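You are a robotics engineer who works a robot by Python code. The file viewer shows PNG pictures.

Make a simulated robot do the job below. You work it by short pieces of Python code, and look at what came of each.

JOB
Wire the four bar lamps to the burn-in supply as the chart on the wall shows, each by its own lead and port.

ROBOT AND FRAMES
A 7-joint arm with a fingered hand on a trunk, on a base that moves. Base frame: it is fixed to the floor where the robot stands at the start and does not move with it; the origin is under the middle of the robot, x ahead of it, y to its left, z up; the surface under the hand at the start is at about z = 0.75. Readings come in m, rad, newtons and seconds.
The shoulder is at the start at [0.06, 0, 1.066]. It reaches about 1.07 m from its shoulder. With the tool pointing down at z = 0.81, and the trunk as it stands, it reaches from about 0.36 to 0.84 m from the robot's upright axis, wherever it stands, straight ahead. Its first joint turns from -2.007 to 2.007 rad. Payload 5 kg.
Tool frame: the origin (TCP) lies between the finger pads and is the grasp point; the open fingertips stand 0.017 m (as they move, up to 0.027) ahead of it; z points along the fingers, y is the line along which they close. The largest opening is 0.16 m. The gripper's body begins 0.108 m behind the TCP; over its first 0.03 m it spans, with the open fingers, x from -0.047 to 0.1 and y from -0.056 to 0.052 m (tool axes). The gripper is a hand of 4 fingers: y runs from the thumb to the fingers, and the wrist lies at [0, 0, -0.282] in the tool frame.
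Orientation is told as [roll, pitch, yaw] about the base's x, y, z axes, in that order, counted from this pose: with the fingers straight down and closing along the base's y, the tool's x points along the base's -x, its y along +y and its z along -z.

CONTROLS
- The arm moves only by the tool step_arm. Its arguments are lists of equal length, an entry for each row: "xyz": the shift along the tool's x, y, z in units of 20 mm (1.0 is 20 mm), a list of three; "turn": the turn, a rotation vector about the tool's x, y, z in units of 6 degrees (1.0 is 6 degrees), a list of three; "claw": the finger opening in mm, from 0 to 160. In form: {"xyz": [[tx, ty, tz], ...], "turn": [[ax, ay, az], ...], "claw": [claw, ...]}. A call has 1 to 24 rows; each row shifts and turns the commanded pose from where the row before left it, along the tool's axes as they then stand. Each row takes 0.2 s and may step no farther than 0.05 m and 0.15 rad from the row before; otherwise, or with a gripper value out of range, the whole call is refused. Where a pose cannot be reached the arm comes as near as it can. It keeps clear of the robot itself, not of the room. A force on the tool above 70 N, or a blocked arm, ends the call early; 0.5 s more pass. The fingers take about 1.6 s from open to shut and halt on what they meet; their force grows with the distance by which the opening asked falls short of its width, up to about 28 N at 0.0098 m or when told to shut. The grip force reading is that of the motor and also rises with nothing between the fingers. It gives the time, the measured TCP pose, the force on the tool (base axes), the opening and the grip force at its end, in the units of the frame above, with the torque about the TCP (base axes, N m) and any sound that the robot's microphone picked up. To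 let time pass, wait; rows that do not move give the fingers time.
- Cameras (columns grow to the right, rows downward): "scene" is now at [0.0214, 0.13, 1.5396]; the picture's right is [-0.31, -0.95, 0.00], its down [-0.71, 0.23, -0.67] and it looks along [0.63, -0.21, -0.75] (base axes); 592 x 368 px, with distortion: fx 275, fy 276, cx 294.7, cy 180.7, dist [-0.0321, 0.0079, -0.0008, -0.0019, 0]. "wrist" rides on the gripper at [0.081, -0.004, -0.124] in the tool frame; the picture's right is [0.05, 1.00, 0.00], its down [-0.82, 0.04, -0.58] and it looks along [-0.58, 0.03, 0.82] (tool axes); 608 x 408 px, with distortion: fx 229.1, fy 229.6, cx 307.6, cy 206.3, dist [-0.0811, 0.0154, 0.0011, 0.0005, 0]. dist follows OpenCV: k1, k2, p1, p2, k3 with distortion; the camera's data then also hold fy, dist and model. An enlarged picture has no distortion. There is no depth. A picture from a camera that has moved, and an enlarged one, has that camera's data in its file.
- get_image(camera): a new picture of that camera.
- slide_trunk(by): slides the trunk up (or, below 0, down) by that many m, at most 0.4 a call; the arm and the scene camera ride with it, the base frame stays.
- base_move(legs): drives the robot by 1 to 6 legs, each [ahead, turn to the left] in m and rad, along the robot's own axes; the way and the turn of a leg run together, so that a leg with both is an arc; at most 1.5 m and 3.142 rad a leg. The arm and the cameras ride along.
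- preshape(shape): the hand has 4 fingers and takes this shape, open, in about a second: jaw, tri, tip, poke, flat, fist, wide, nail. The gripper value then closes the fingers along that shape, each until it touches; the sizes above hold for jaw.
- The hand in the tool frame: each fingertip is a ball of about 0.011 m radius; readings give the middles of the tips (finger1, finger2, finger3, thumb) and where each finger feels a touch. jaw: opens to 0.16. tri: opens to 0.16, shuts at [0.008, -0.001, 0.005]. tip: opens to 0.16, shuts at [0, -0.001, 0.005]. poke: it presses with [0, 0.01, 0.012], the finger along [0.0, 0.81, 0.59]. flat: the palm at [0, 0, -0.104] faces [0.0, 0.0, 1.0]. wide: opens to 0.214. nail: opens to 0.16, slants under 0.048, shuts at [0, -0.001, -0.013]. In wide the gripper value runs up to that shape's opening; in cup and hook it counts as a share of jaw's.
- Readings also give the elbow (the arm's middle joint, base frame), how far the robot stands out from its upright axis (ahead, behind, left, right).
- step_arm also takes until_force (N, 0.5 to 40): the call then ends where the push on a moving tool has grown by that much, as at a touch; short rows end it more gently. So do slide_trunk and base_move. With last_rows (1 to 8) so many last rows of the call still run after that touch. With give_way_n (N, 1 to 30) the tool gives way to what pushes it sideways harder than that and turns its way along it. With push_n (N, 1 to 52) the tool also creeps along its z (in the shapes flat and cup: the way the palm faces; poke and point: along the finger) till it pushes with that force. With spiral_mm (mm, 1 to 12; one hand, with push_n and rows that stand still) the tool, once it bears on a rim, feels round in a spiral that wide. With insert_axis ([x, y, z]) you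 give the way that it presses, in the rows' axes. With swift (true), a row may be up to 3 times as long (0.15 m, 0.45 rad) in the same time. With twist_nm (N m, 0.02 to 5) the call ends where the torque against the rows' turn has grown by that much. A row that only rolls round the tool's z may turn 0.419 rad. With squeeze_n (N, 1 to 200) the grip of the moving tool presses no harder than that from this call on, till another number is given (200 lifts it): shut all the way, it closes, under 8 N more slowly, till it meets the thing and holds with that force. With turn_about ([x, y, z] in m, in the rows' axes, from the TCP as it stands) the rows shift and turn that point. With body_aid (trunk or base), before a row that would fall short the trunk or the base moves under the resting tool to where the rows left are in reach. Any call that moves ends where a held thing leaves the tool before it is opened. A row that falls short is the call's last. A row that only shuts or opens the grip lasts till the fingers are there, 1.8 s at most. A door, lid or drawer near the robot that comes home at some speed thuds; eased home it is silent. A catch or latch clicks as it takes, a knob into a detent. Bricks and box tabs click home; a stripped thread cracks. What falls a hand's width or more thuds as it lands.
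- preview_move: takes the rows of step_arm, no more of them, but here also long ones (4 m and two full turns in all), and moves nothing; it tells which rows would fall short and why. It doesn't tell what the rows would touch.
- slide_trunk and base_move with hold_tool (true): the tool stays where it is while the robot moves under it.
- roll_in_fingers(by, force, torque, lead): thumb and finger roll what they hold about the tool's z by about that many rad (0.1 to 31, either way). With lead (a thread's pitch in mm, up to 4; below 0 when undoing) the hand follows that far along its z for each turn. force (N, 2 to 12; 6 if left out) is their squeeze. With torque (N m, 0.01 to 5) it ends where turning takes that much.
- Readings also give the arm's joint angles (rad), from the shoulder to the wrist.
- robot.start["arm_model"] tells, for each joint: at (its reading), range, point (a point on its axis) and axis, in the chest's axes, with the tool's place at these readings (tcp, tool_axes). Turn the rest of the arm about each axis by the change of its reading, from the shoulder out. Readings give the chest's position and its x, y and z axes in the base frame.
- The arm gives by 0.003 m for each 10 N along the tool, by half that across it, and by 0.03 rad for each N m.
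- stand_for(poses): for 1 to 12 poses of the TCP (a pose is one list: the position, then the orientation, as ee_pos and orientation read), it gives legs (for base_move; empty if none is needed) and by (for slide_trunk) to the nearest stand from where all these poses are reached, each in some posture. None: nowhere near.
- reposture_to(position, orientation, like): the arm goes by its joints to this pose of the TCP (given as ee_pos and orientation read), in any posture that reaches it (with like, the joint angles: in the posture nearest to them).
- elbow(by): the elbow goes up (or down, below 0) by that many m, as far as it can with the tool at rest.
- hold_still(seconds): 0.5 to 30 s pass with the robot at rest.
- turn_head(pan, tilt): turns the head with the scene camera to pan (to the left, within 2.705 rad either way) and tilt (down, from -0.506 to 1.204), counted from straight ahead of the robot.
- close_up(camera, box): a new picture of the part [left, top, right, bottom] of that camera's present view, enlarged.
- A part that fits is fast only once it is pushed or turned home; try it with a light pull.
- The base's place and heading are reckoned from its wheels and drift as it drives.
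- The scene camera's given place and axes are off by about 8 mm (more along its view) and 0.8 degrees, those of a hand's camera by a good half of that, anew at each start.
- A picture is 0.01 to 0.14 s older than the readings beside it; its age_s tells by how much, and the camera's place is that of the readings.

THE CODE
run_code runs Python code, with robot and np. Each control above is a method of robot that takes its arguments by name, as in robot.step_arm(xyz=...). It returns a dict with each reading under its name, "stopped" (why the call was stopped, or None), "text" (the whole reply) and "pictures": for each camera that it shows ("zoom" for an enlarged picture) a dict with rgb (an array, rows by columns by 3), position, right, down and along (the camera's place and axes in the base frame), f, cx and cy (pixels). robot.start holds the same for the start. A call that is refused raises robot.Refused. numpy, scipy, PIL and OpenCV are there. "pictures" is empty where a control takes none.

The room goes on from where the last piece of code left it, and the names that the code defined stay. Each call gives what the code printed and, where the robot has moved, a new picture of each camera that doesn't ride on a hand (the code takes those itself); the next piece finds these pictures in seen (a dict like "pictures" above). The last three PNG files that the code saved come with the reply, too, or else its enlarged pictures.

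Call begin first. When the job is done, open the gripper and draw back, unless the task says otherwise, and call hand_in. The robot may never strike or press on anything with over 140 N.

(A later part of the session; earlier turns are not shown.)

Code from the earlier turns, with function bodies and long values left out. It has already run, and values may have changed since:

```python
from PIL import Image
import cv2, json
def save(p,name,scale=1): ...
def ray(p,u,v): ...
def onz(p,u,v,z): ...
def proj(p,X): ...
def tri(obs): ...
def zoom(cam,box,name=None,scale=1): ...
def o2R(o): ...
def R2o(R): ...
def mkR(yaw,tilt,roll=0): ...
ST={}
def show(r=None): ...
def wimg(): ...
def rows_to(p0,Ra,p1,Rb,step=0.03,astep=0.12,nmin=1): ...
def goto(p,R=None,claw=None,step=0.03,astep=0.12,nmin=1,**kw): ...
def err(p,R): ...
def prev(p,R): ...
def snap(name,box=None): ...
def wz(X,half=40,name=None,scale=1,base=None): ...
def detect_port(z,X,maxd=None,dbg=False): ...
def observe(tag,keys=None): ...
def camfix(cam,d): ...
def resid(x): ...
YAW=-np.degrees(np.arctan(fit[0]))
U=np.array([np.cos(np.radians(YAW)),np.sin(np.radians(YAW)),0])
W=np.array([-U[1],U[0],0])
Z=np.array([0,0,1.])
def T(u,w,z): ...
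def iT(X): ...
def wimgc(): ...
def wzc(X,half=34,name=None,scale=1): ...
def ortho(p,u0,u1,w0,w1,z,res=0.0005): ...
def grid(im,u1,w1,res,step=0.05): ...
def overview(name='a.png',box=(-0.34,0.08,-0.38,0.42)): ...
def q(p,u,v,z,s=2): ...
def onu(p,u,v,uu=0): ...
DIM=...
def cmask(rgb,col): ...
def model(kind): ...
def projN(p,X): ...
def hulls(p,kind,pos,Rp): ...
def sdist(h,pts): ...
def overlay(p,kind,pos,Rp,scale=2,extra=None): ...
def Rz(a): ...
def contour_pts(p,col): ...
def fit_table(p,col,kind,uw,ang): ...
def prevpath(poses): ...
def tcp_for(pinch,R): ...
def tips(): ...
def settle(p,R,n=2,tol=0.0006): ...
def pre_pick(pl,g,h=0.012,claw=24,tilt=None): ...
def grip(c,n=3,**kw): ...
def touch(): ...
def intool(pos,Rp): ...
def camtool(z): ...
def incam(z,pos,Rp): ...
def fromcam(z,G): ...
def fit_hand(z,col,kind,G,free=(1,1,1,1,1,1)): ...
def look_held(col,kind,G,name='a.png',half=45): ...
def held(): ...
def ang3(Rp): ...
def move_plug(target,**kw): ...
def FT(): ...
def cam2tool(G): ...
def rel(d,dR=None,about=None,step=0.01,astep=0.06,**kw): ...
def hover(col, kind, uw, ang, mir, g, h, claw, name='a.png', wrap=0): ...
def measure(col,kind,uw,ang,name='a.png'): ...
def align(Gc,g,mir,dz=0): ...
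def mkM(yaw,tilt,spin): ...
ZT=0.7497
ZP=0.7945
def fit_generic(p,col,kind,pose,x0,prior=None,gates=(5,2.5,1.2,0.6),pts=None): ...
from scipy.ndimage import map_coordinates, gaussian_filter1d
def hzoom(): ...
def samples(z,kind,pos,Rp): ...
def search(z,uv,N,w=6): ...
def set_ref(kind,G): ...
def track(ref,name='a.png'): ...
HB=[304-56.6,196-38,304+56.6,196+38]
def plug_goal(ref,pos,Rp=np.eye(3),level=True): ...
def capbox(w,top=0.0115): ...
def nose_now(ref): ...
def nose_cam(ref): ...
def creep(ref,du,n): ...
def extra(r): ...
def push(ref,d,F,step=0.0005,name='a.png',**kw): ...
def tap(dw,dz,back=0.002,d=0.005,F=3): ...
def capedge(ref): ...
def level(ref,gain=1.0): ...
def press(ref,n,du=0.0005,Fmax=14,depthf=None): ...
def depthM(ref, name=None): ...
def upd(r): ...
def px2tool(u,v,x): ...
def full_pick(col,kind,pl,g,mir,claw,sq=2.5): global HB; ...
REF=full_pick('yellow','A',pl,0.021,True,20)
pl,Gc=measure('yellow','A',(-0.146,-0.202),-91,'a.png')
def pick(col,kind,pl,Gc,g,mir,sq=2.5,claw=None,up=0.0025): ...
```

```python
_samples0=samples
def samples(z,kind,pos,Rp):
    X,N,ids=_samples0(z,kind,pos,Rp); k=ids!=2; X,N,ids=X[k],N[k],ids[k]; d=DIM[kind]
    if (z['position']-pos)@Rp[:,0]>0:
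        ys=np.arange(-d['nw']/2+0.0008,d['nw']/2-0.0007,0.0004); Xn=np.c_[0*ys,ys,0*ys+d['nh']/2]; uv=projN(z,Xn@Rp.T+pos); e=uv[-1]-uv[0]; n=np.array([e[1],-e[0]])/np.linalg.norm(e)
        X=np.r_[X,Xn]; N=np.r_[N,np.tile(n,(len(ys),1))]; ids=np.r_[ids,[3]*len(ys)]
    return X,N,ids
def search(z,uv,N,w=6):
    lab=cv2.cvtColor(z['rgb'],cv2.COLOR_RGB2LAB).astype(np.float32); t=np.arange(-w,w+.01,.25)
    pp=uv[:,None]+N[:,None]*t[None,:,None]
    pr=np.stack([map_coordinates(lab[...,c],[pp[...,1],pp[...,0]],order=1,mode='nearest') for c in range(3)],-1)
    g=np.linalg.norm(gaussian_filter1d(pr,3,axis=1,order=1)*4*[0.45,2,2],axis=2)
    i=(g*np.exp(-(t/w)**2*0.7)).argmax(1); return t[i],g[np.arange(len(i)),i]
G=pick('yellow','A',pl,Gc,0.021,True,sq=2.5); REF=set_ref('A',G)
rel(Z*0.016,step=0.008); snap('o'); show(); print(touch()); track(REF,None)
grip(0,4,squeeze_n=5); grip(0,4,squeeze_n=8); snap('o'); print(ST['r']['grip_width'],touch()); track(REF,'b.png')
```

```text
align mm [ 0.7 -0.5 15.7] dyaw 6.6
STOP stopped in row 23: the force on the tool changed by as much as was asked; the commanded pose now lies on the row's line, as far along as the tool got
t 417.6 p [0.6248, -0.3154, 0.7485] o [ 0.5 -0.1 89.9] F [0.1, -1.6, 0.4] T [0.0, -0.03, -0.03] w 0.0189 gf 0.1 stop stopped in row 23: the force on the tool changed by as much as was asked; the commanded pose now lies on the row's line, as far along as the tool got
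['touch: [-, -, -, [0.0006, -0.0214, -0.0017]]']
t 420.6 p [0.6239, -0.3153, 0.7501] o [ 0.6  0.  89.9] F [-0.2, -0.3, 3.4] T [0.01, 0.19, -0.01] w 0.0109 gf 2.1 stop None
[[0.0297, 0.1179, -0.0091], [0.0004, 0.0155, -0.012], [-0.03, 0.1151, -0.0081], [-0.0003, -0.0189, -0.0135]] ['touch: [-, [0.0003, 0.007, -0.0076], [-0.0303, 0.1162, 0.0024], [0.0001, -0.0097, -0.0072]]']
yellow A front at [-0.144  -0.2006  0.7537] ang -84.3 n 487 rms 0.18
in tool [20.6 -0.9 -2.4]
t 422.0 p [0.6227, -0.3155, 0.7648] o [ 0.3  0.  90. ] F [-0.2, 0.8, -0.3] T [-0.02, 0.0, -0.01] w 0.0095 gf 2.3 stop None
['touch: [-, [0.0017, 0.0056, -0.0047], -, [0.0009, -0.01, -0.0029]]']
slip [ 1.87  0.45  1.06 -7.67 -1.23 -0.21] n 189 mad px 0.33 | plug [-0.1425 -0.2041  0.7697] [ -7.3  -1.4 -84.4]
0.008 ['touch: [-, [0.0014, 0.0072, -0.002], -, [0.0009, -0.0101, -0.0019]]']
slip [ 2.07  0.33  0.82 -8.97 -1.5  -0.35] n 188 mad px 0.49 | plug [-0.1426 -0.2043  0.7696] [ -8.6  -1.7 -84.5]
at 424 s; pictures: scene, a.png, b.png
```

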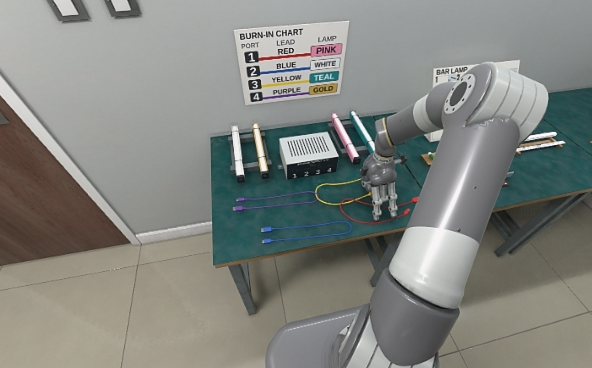

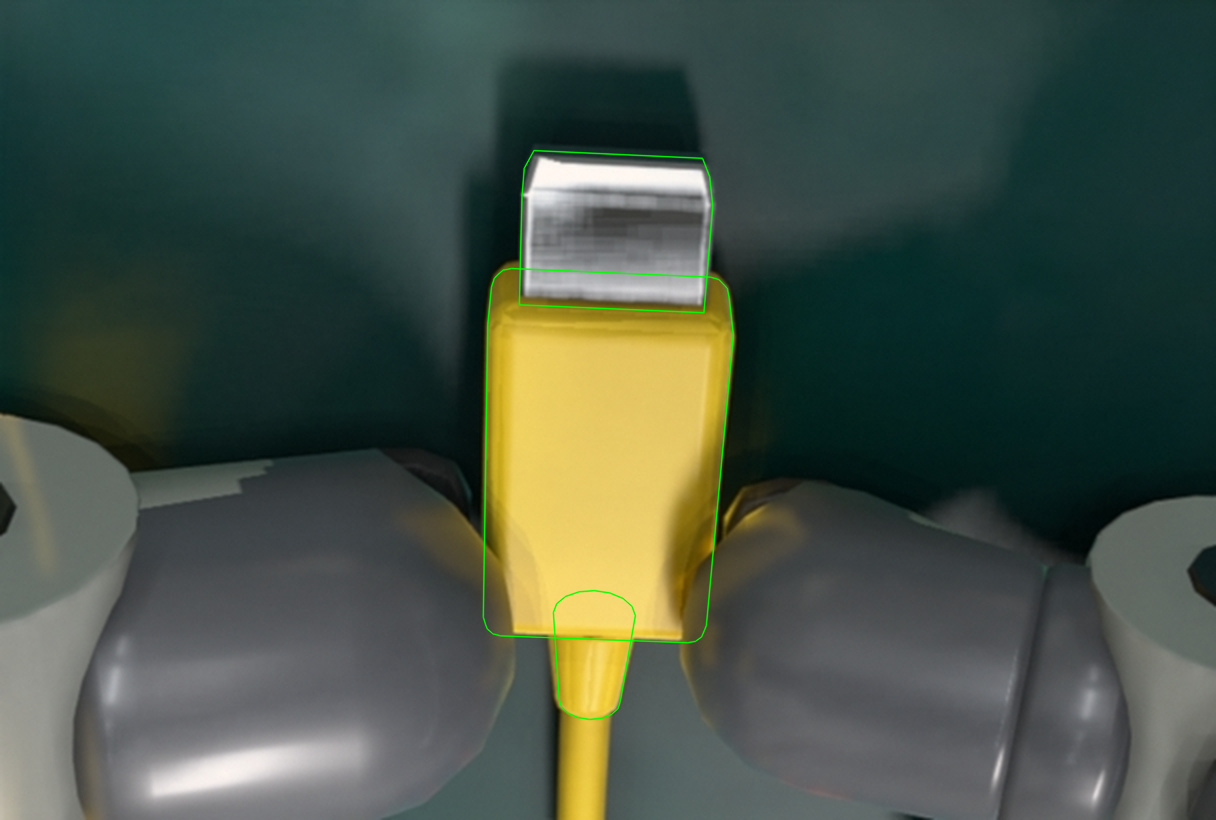

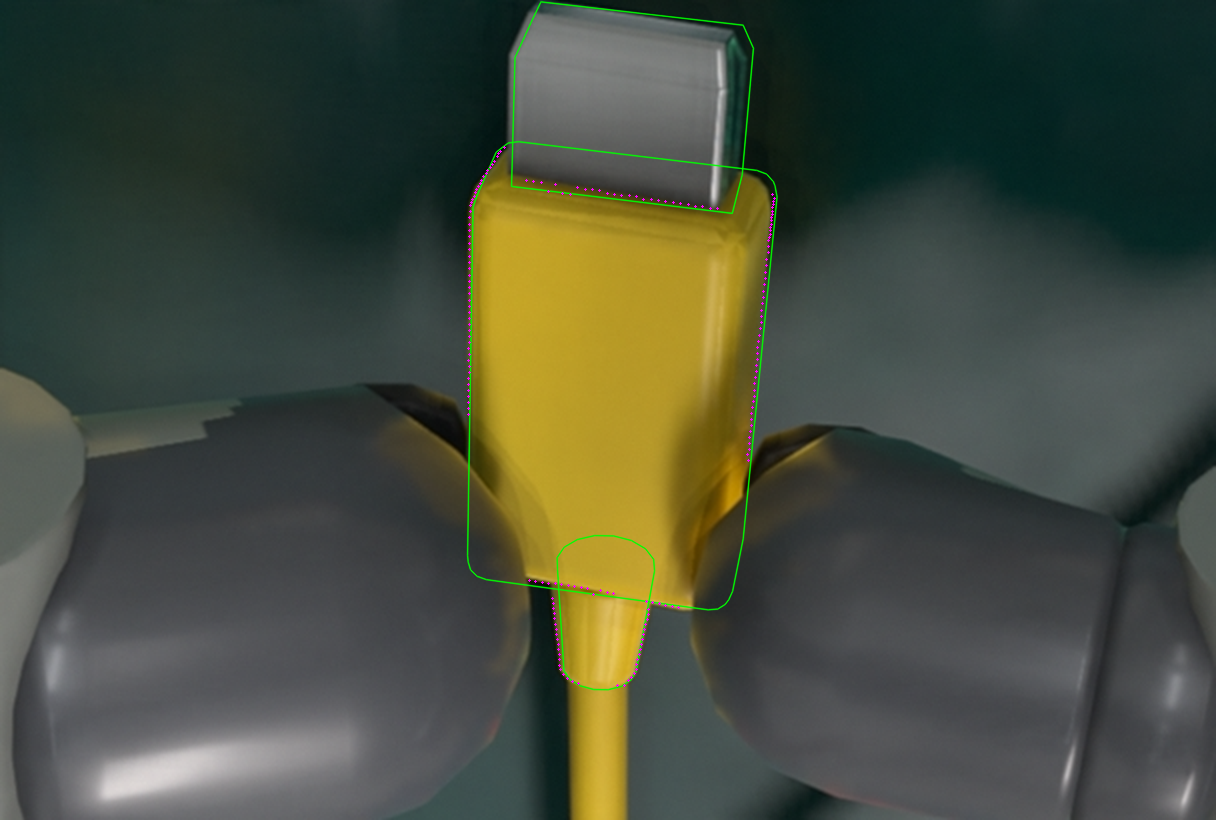

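```python
grip(0,3,squeeze_n=4); grip(0,3,squeeze_n=2); r=rel(-Z*0.02,step=0.002,until_force=2); show(); grip(20,3); rel(Z*0.012); snap('o')
pl,Gc=measure('yellow','A',(-0.144,-0.203),-84,None)
def pick(col,kind,pl,Gc,g,mir,sq=2.5,claw=None,up=0.0052):
    align(Gc,g,mir); 
    if claw: grip(claw,2)
    r=rel(-Z*(ST['p'][2]-ZT+0.003),step=0.001,until_force=2.5); show(); tc=touch(); print(tc)
    zt=ZT+DIM[kind]['H']/2+0.0003
    if ST['p'][2]<ZT+0.001: rel(Z*(up-(0.0005 if kind=='C' else 0)+0.003)); rel(-Z*0.003)
    elif ST['p'][2]<zt-0.001: d=zt-ST['p'][2]; rel(Z*(d+0.003)); rel(-Z*0.003)
    r=grip(0,6,squeeze_n=sq); show(); print(r['fingertips'],touch())
    pl,Gc=measure(col,kind,iT(pl[0]),pl[2],'a.png'); print('in tool',(cam2tool(Gc)[0]*1000).round(1))
    return Gc
G=pick('yellow','A',pl,Gc,0.021,True,sq=3); HB=[304-56.6,188-38,304+56.6,188+38]; REF=set_ref('A',G)
rel(Z*0.016,step=0.008); snap('o'); show(); print(touch()); track(REF,None)
grip(0,4,squeeze_n=5); grip(0,4,squeeze_n=7); snap('o'); print(ST['r']['grip_width'],touch()); track(REF,'b.png')
```

```text
STOP stopped in row 9: the force on the tool changed by as much as was asked; the commanded pose now lies on the row's line, as far along as the tool got
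t 428.7 p [0.6243, -0.3151, 0.7557] o [ 0.3  0.  90. ] F [-0.9, -0.3, 2.0] T [0.0, 0.02, -0.03] w 0.0082 gf 1.7 stop stopped in row 9: the force on the tool changed by as much as was asked; the commanded pose now lies on the row's line, as far along as the tool got
yellow A front at [-0.1439 -0.2018  0.7537] ang -83.0 n 469 rms 0.12
align mm [-1.3 -1.2 14.7] dyaw 1.1
STOP stopped in row 21: the force on the tool changed by as much as was asked; the commanded pose now lies on the row's line, as far along as the tool got
t 436.8 p [0.624, -0.315, 0.7489] o [ 0.5  0.1 90.9] F [-1.4, 0.2, 0.7] T [0.0, 0.03, -0.02] w 0.0203 gf 0.1 stop stopped in row 21: the force on the tool changed by as much as was asked; the commanded pose now lies on the row's line, as far along as the tool got
['touch: [-, -, -, [0.0001, -0.0225, -0.0015]]']
t 439.8 p [0.6246, -0.3152, 0.7543] o [ 0.7  0.  90.9] F [-2.1, -0.3, 1.3] T [-0.03, 0.14, 0.0] w 0.0083 gf 3.1 stop None
[[0.0301, 0.1144, -0.0062], [0.0001, 0.0148, -0.0119], [-0.0306, 0.1119, -0.0049], [0.0005, -0.018, -0.0139]] ['touch: [-, [0.0012, 0.0068, -0.0032], -, [0.0004, -0.0087, -0.0029]]']
yellow A front at [-0.1406 -0.2033  0.7537] ang -82.7 n 484 rms 0.2
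in tool [22.4 -1.5 -0.3]
t 441.4 p [0.6234, -0.3143, 0.7696] o [ 0.3  0.1 90.9] F [-0.3, -0.6, 0.6] T [0.01, -0.05, 0.0] w 0.0082 gf 3.7 stop None
['touch: [-, [0.001, 0.0067, -0.0025], -, [0.0006, -0.009, -0.0019]]']
slip [-0.26  0.02 -0.72 -0.08 -0.27 -0.07] n 202 mad px 0.01 | plug [-0.1426 -0.2009  0.7707] [  0.2  -0.1 -82.9]
0.0064 ['touch: [-, [0.0007, 0.0062, -0.0025], -, [0.0012, -0.0107, -0.0018]]']
slip [-0.23  0.09 -1.28 -1.53 -0.31 -0.09] n 202 mad px 0.22 | plug [-0.1426 -0.2009  0.7701] [ -1.2  -0.1 -82.9]
at 444 s; pictures: scene, a.png, b.png
```

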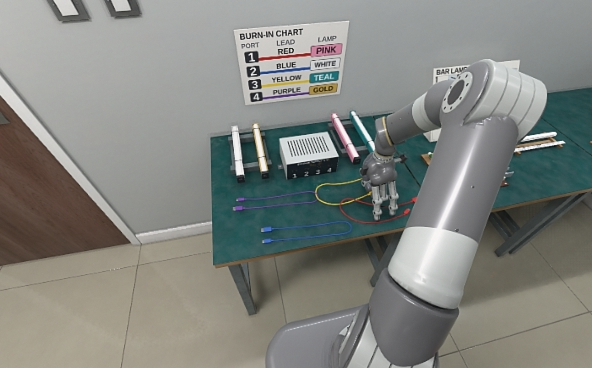

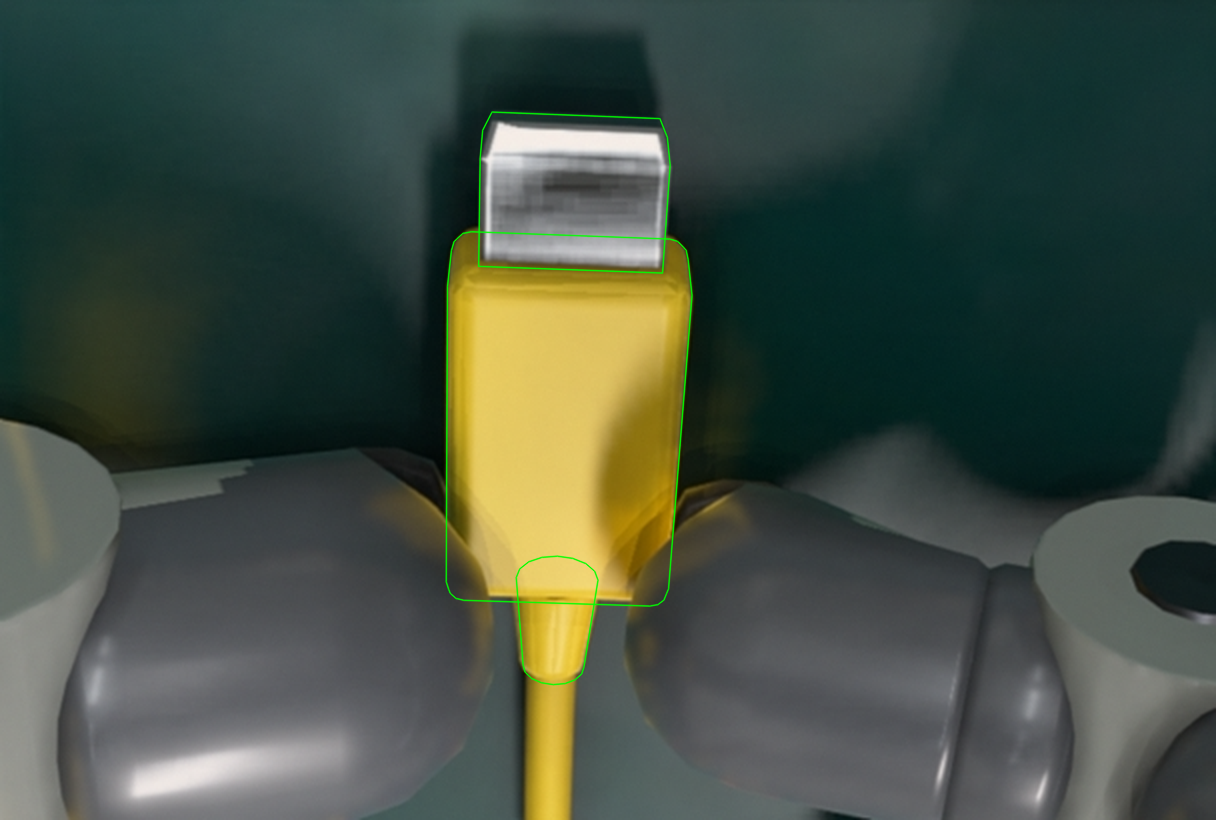

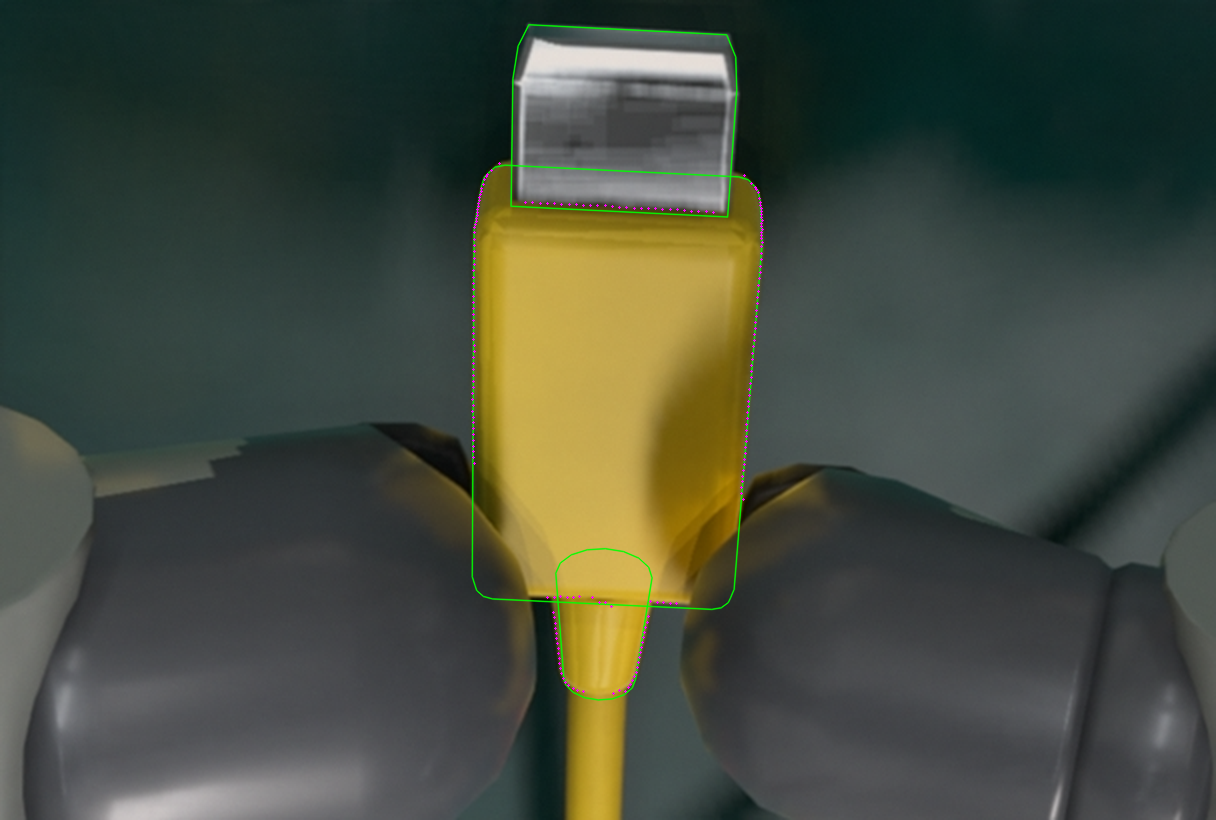

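```python
p,R=plug_goal(REF,T(-0.05,-0.023,ZP+0.012))
path=[(T(-0.125,-0.17,0.815),mkR(YAW-255,0)),(T(-0.10,-0.10,0.835),mkR(YAW-220,0)),(p+Z*0.015-U*0.01,R),(p,R)]
print(prevpath(path+[(p+U*0.05-Z*0.012,R)]))
for a in path: goto(*a,step=0.008,astep=0.06)
snap('o'); show(); print(ST['r']['joint angles'],touch())
track(REF,'c.png'); save(wimg(),'a.png',2)
zoom('scene',[210,120,450,260],'b.png',2)
```

```text
[1, 2, 3, 4, 5]every row is in reach
fingertips at the last pose, as now bent (base frame): [[0.783, -0.271, 0.791], [0.762, -0.186, 0.807], [0.723, -0.265, 0.79], [0.765, -0.155, 0.809]]
t 452.6 p [0.7121, -0.1668, 0.8073] o [ -1.   -0.5 173.8] F [-0.9, -0.1, -0.5] T [0.01, 0.03, -0.03] w 0.0068 gf 7.0 stop None
[0.653, 0.817, 0.684, 1.649, -0.887, 1.063, 1.55] ['touch: [-, [0.0009, 0.0061, -0.0023], -, [0.0014, -0.0091, -0.0014]]']
slip [-0.42  0.14 -1.34  1.25 -0.41 -0.18] n 202 mad px 0.01 | plug [-0.0499 -0.0217  0.807 ] [ 3.1  0.3 -0.2]
at 453 s; pictures: scene, c.png, a.png, b.png
```

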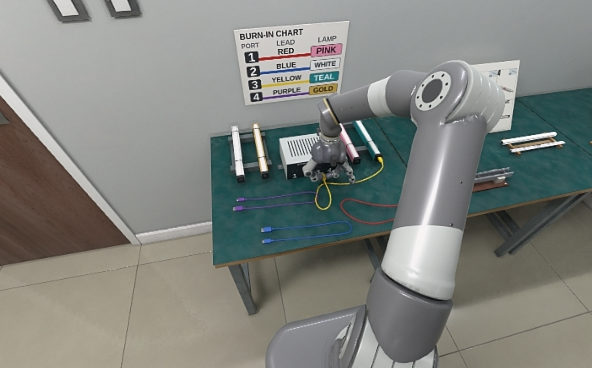

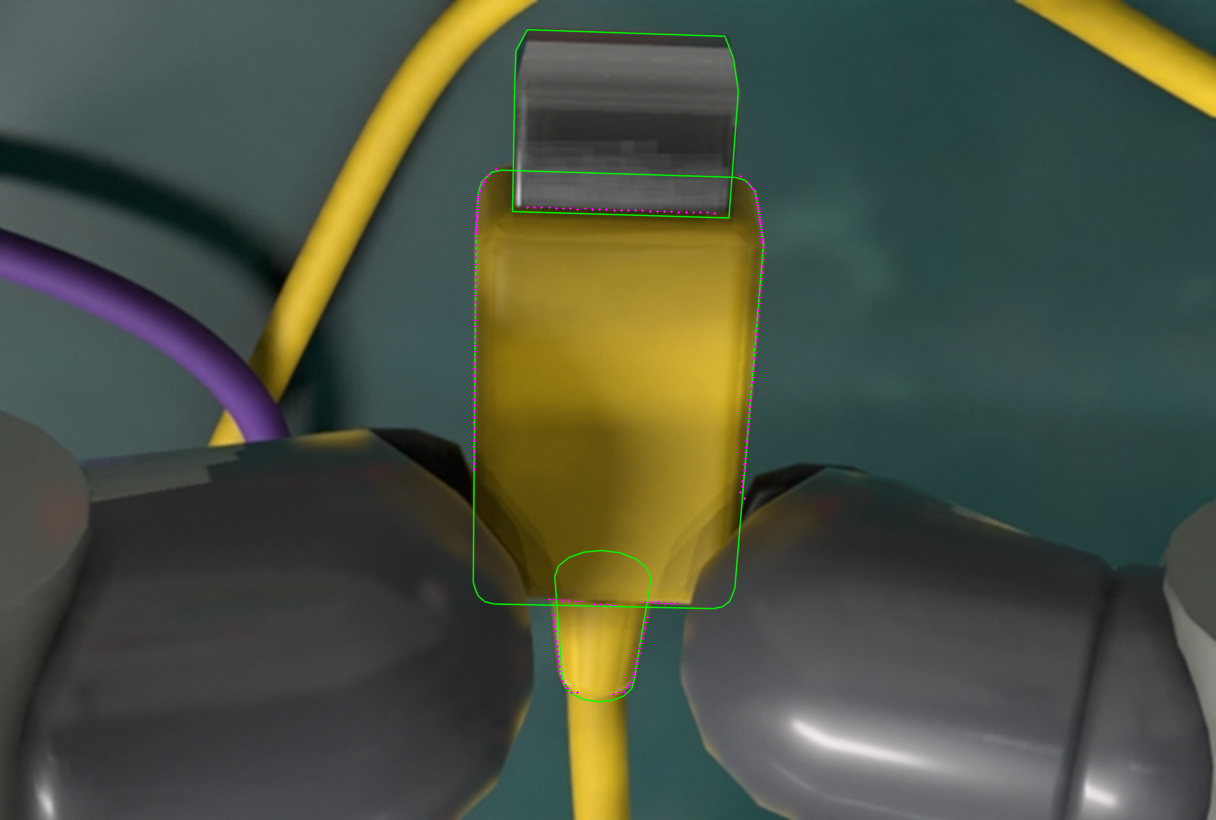

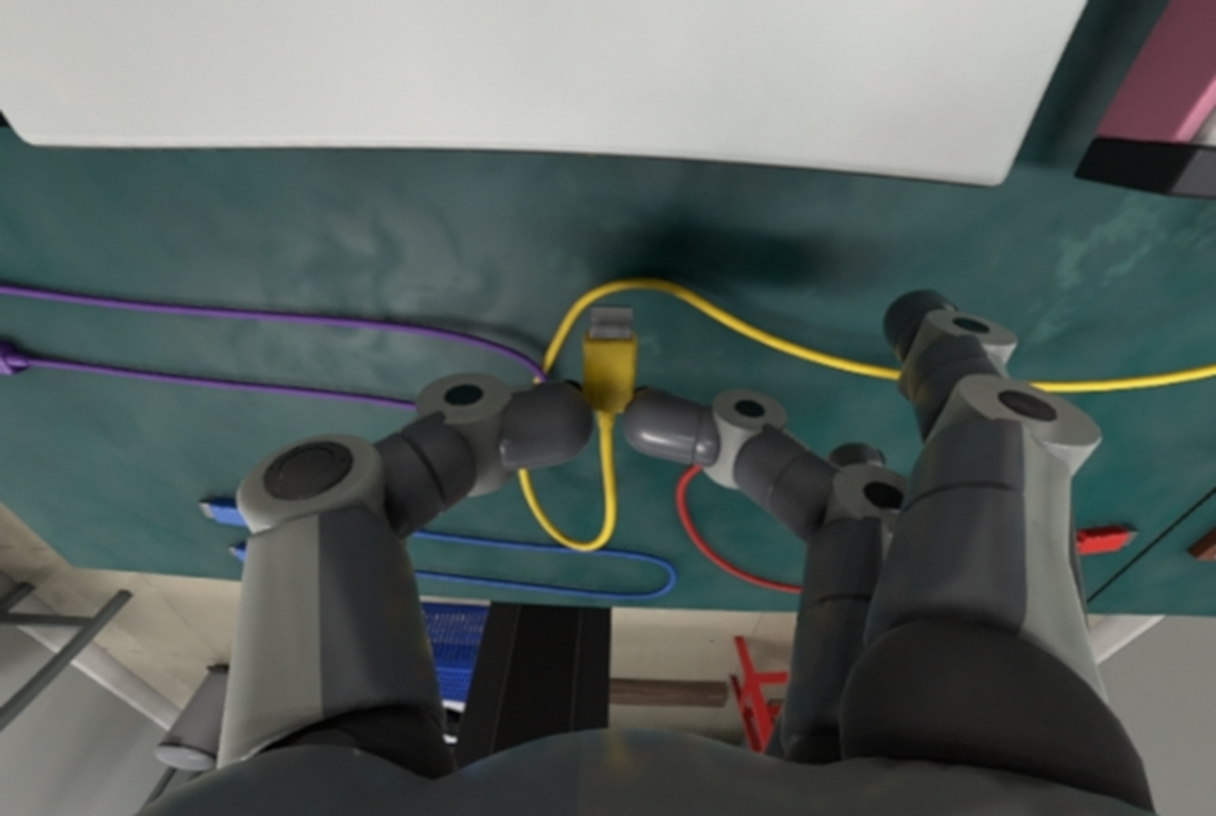

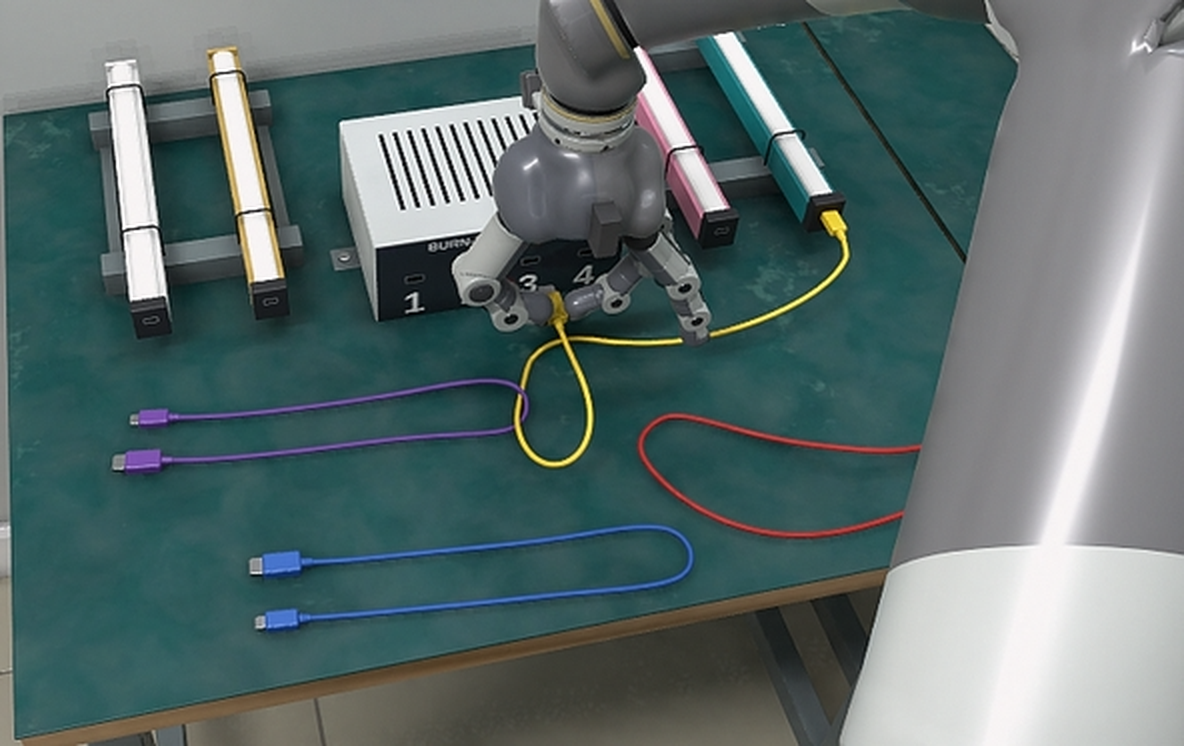

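```python
def ease(seq):
    for sq in seq: grip(0,3,squeeze_n=sq)
ease([5.5,4.2,3.3,2.6]); snap('o'); print(ST['r']['fingertips'][0]); track(REF,None)
def goal_nose(ref,tgt,n=1):
    m=(nose_now(ref)+nose_cam(ref))/2; d=np.array(tgt)-m; return rel(U*d[0]+W*d[1]+Z*d[2],step=0.004,until_force=4)
level(REF,0.8); goal_nose(REF,[-0.028,-0.0232,ZP]); snap('o'); track(REF,'a.png')
goal_nose(REF,[-0.016,-0.0232,ZP]); snap('o'); print(touch())
m=creep(REF,0.0015,7); print(m.round(5),touch(),FT())
zoom('scene',[290,140,350,190],'b.png',2)
```

```text
[0.0303, 0.1119, -0.0049]
slip [-0.48 -0.1  -1.59 -0.83 -0.29 -0.16] n 202 mad px 0.02 | plug [-0.0499 -0.0219  0.8067] [ 1.   0.4 -0.2]
slip [-0.42 -0.1  -1.52 -0.61 -0.28 -0.15] n 201 mad px 0.24 | plug [-0.0366 -0.0223  0.7948] [0.5 0.  0. ]
['touch: [-, [0.0012, 0.0076, -0.0024], -, [0.0015, -0.009, -0.002]]']
[[ -5.4 -23.1 794.6]
 [ -6.  -23.3 794.6]
 [ -6.3 -23.4 794.9]
 [ -5.7 -23.9 793.8]
 [ -5.7 -22.3 794.5]
 [ -5.3 -23.7 793.5]
 [ -5.7 -24.  795.3]
 [ -5.4 -24.3 794.3]
 [ -5.5 -22.6 795.3]
 [ -6.  -24.6 794.3]
 [ -6.5 -22.7 794.9]
 [ -5.2 -22.7 794.8]
 [ -4.9 -25.1 793.4]
 [ -5.6 -24.4 793.5]]
[-0.00567 -0.02358  0.7944 ] ['touch: [-, [0.0009, 0.0068, -0.0021], -, [0.0022, -0.0091, -0.0008]]'] [-0.1 -0.3  0.3]
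at 468 s; pictures: scene, a.png, b.png
```

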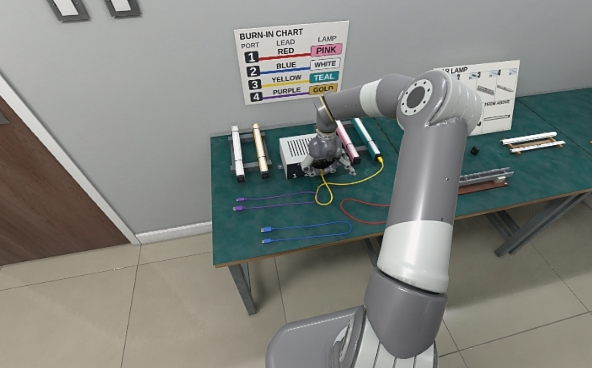

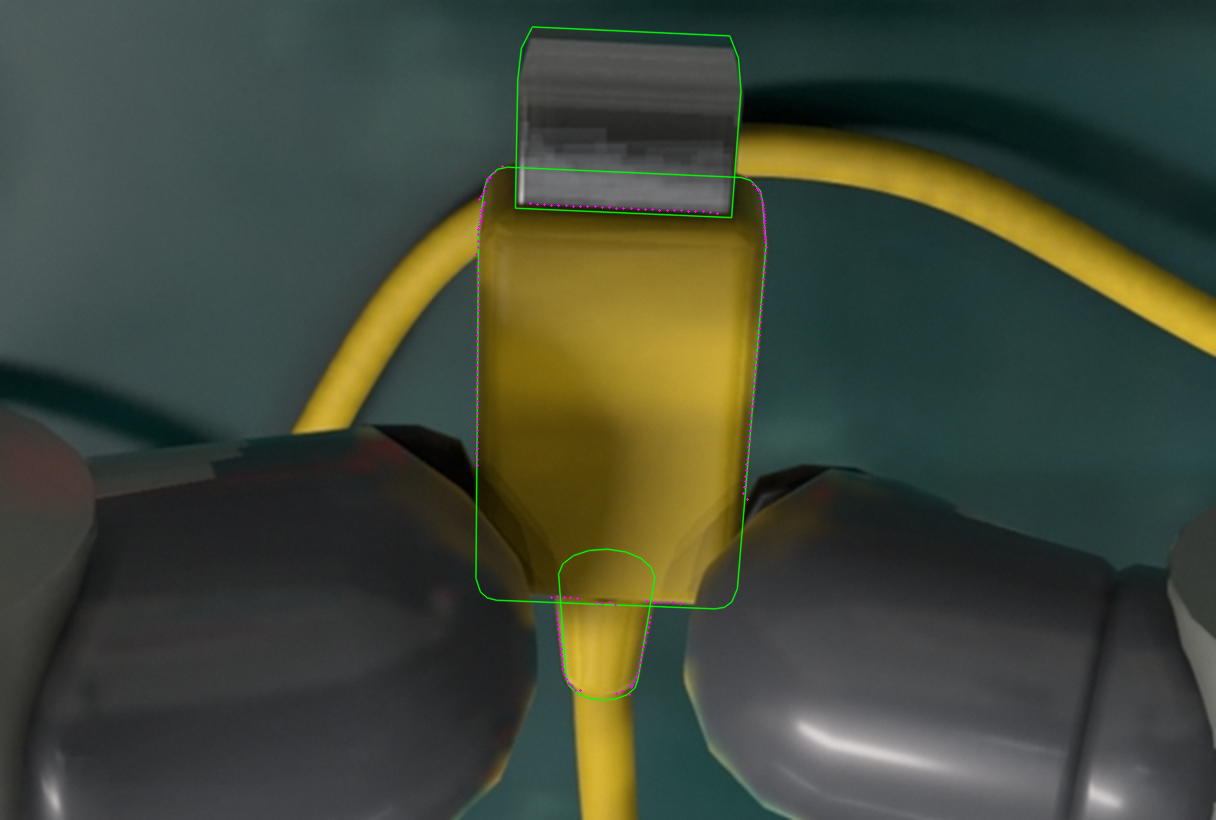

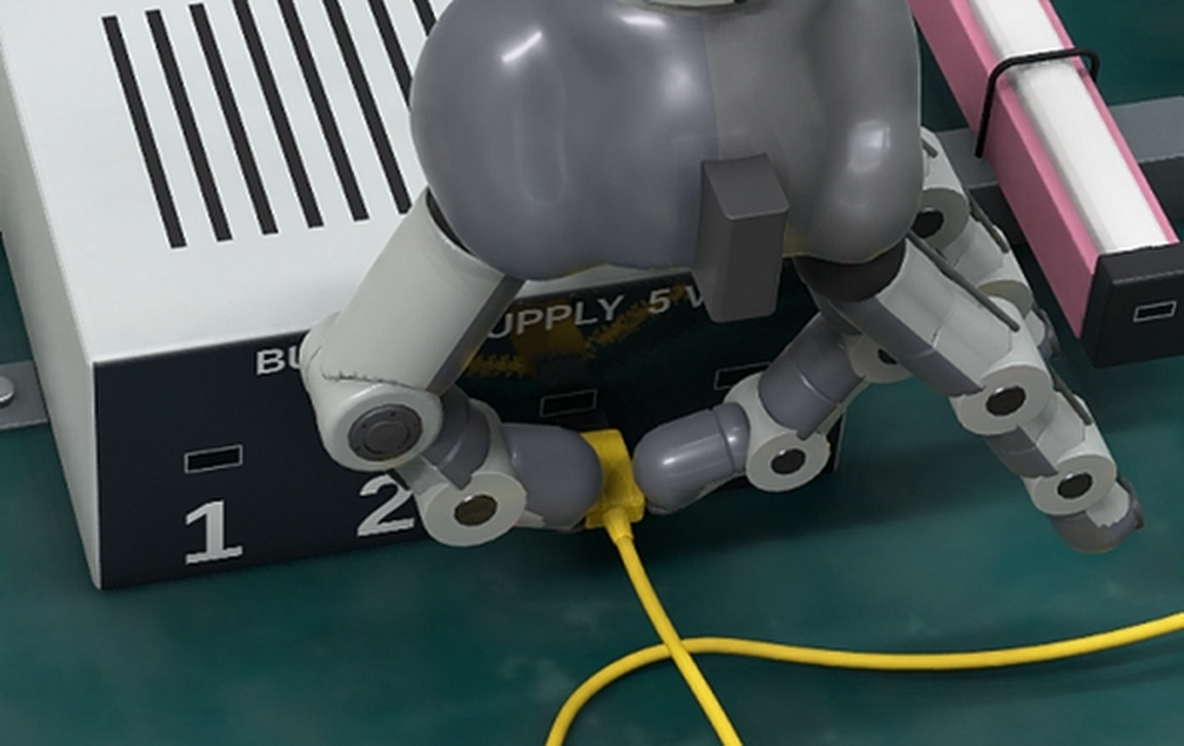

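```python
rel(W*0.0003+U*0.005,step=0.001,until_force=2); snap('o'); print(nose_now(REF)*1000,nose_cam(REF)*1000,FT())
grip(0,3,squeeze_n=4); print(ST['r']['fingertips'][0],touch(),FT())
rel(U*0.0015,step=0.0005); snap('o'); print((nose_now(REF)*1000).round(1),(nose_cam(REF)*1000).round(1),FT(),touch())
for sq in (7,12,22):
    grip(0,3,squeeze_n=sq); snap('o'); print(sq,ST['r']['fingertips'][0],touch(),FT(),(nose_now(REF)*1000).round(1),(nose_cam(REF)*1000).round(1))
zc=wzc(fromcam(wimgc(),REF['G'])[0]-U*0.015,45); Image.fromarray(overlay(zc,'A',*fromcam(zc,REF['G']))).save('a.png')
zoom('scene',[300,148,340,178],'b.png',2)
```

```text
[ -1.08453894 -23.03670356 794.29194897] [ -1.44102767 -24.68813555 794.72009808] [-0.   0.3 -0.1]
[0.0295, 0.1079, -0.0023] ['touch: [[0.0334, 0.0747, -0.0411], [0.0011, 0.0063, -0.0028], -, [0.0023, -0.0081, -0.0013]]'] [-0.4 -0.  -0.3]
[ 6.000e-01 -2.360e+01  7.938e+02] [ 3.000e-01 -2.450e+01  7.926e+02] [-2.5 -1.4  0.2] ['touch: [[0.0317, 0.0746, -0.0408], [0.002, 0.0065, -0.0029], -, [0.001, -0.0098, -0.0003]]']
7 [0.0294, 0.102, 0.001] ['touch: [[0.0327, 0.0739, -0.0407], [0.0008, 0.0055, -0.0026], -, [0.0041, -0.0091, -0.001]]'] [-1.7 -3.4  1.7] [  0.9 -24.5 794.1] [ 4.000e-01 -2.430e+01  7.943e+02]
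12 [0.0302, 0.1009, 0.0018] ['touch: [[0.0317, 0.0741, -0.04], [-0.0002, 0.0057, -0.0022], -, [0.0038, -0.0101, -0.0015]]'] [-1.3 -3.9  1.4] [  0.8 -24.6 794.1] [ 4.000e-01 -2.440e+01  7.942e+02]
22 [0.03, 0.1003, 0.0022] ['touch: [[0.0321, 0.0738, -0.04], [0.0013, 0.0062, -0.0023], -, [0.0028, -0.0098, -0.0012]]'] [-1.5 -4.1  1.5] [  0.8 -24.8 794.1] [ 3.000e-01 -2.460e+01  7.943e+02]
at 476 s; pictures: scene, a.png, b.png
```

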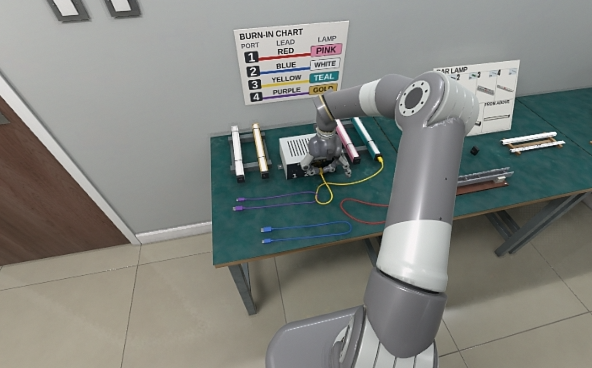

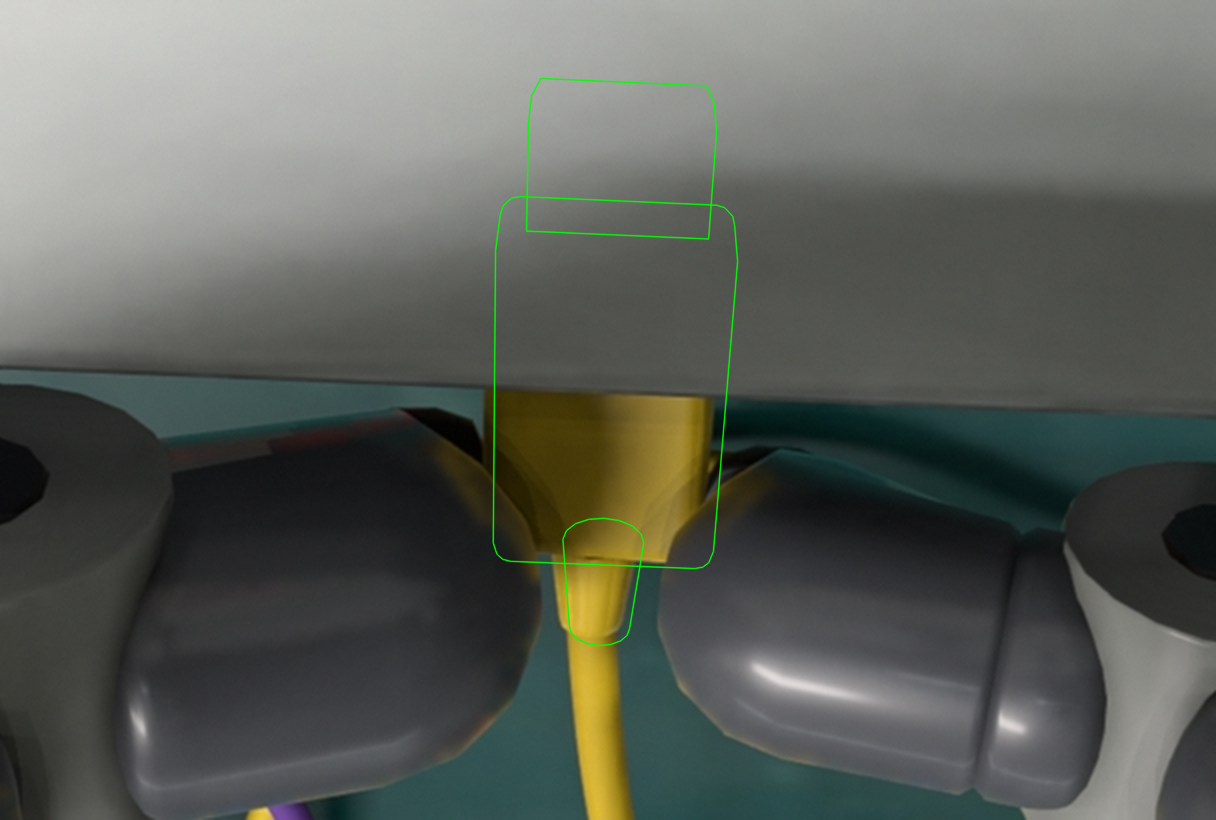

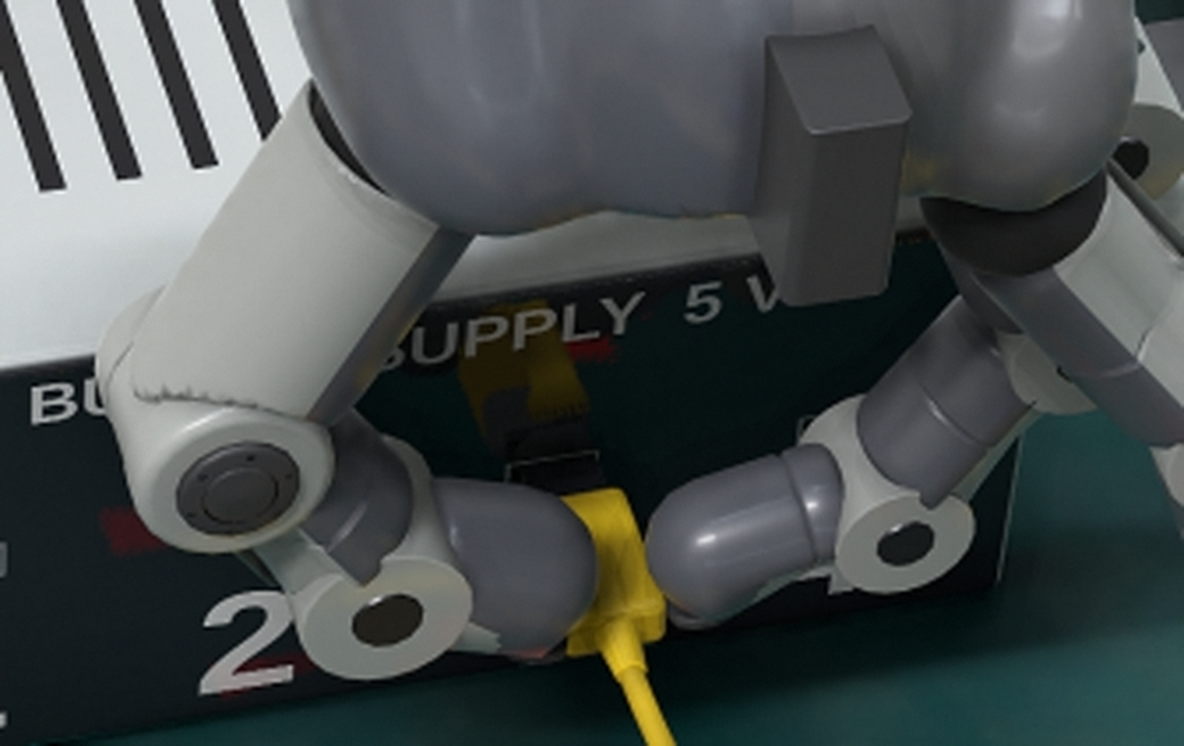

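```python
def rearM(ref,name=None):
    kind=ref['kind']; d=DIM[kind]; pos,Rp=fromcam(wimgc(),ref['G']); z=wzc(pos-U*0.015,45); pos,Rp=fromcam(z,ref['G']); g=cv2.cvtColor(z['rgb'],cv2.COLOR_RGB2LAB).astype(float)
    us=np.arange(-0.006,0.002,0.00005); a=0
    for dw in(-0.0008,0,0.0008):
        X=pos+np.outer(us-d['L']+0.0004,Rp[:,0])+Rp[:,2]*(d['H']/2-0.0004)+W*dw; uv=projN(z,X); a=a+map_coordinates(g[...,0],[uv[:,1],uv[:,0]],order=1)
    sl=us[gaussian_filter1d(a,2.5,order=2).argmax()]
    if name: Image.fromarray(overlay(z,kind,pos+Rp[:,0]*sl,Rp)).save(name)
    return round(float(sl*1000),2)
rel(W*0.0004)
press(REF,6,du=0.001,Fmax=13,depthf=rearM); rearM(REF,'a.png'); print(touch())
zoom('scene',[300,148,340,178],'b.png',2)
```

```text
0 F [-4.3 -3.9  0.7] depth 0.45 [  0.9 -24.8 794.3] []
1 F [-5.3 -3.4  1.3] depth 0.5 [  1.4 -24.8 794.3] []
2 F [-7.5 -3.3  1.1] depth 0.5 [  1.3 -24.7 795.4] []
3 F [-7.  -2.8  1.1] depth 0.5 [  1.3 -24.7 795.4] []
4 F [-9.9 -2.3  1.6] depth 0.5 [  2.8 -23.9 795.6] []
5 F [-10.5  -1.5   1.8] depth 0.5 [  4.2 -24.4 794.5] []
['touch: [[0.0301, 0.0739, -0.0396], [0.0, 0.0063, -0.0005], -, [0.0034, -0.0101, -0.0013]]']
at 482 s; pictures: scene, a.png, b.png
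```

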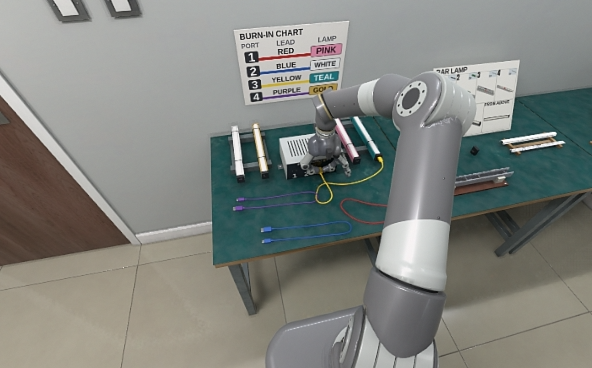

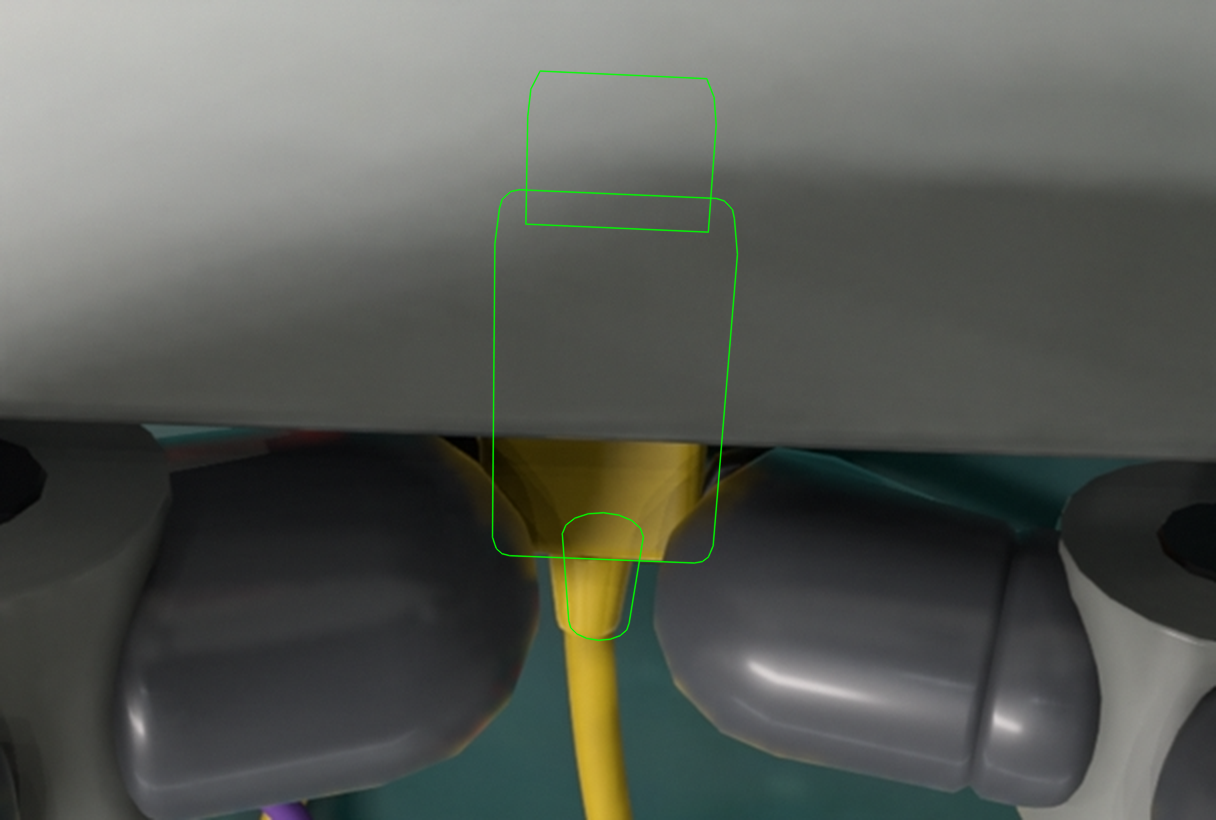

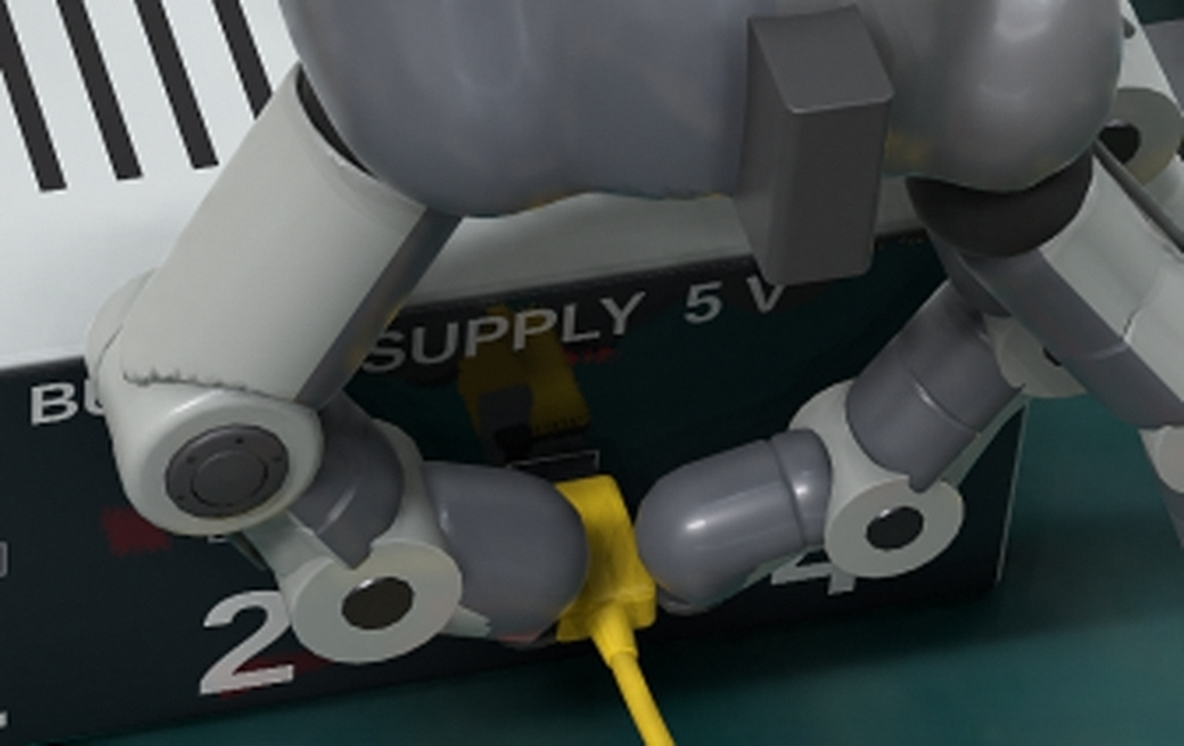

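```python
press(REF,8,du=0.001,Fmax=17,depthf=rearM); rearM(REF,'a.png'); print(touch())
zoom('scene',[300,148,340,178],'b.png',2); zoom('scene',[210,110,450,260],'c.png',2)
```

```text
0 F [-10.9  -1.5   2.2] depth 0.65 [  3.1 -24.1 795.9] []
1 F [-12.1  -1.6   3. ] depth 0.65 [  3.3 -24.  795.8] []
2 F [-6.8 -1.1  2.2] depth -2.25 [  7.1 -25.2 794.9] []
3 F [-9.5 -1.8  3.1] depth -2.3 [  7.1 -25.2 794.9] []
4 F [-10.7  -1.9   4.9] depth -2.3 [  7.2 -25.1 794.7] []
5 F [-13.5  -2.8   5.7] depth -2.35 [  7.3 -25.  794.6] []
6 F [-6.8 -3.1  3.1] depth -1.65 [ 12.6 -25.8 794.5] []
7 F [-10.   -2.5   3.1] depth -1.75 [ 12.7 -25.6 794.6] []
['touch: [[0.0304, 0.0741, -0.0398], [0.0028, 0.0064, -0.0009], -, [0.0027, -0.0104, -0.0014]]']
at 490 s; pictures: scene, a.png, b.png, c.png
```

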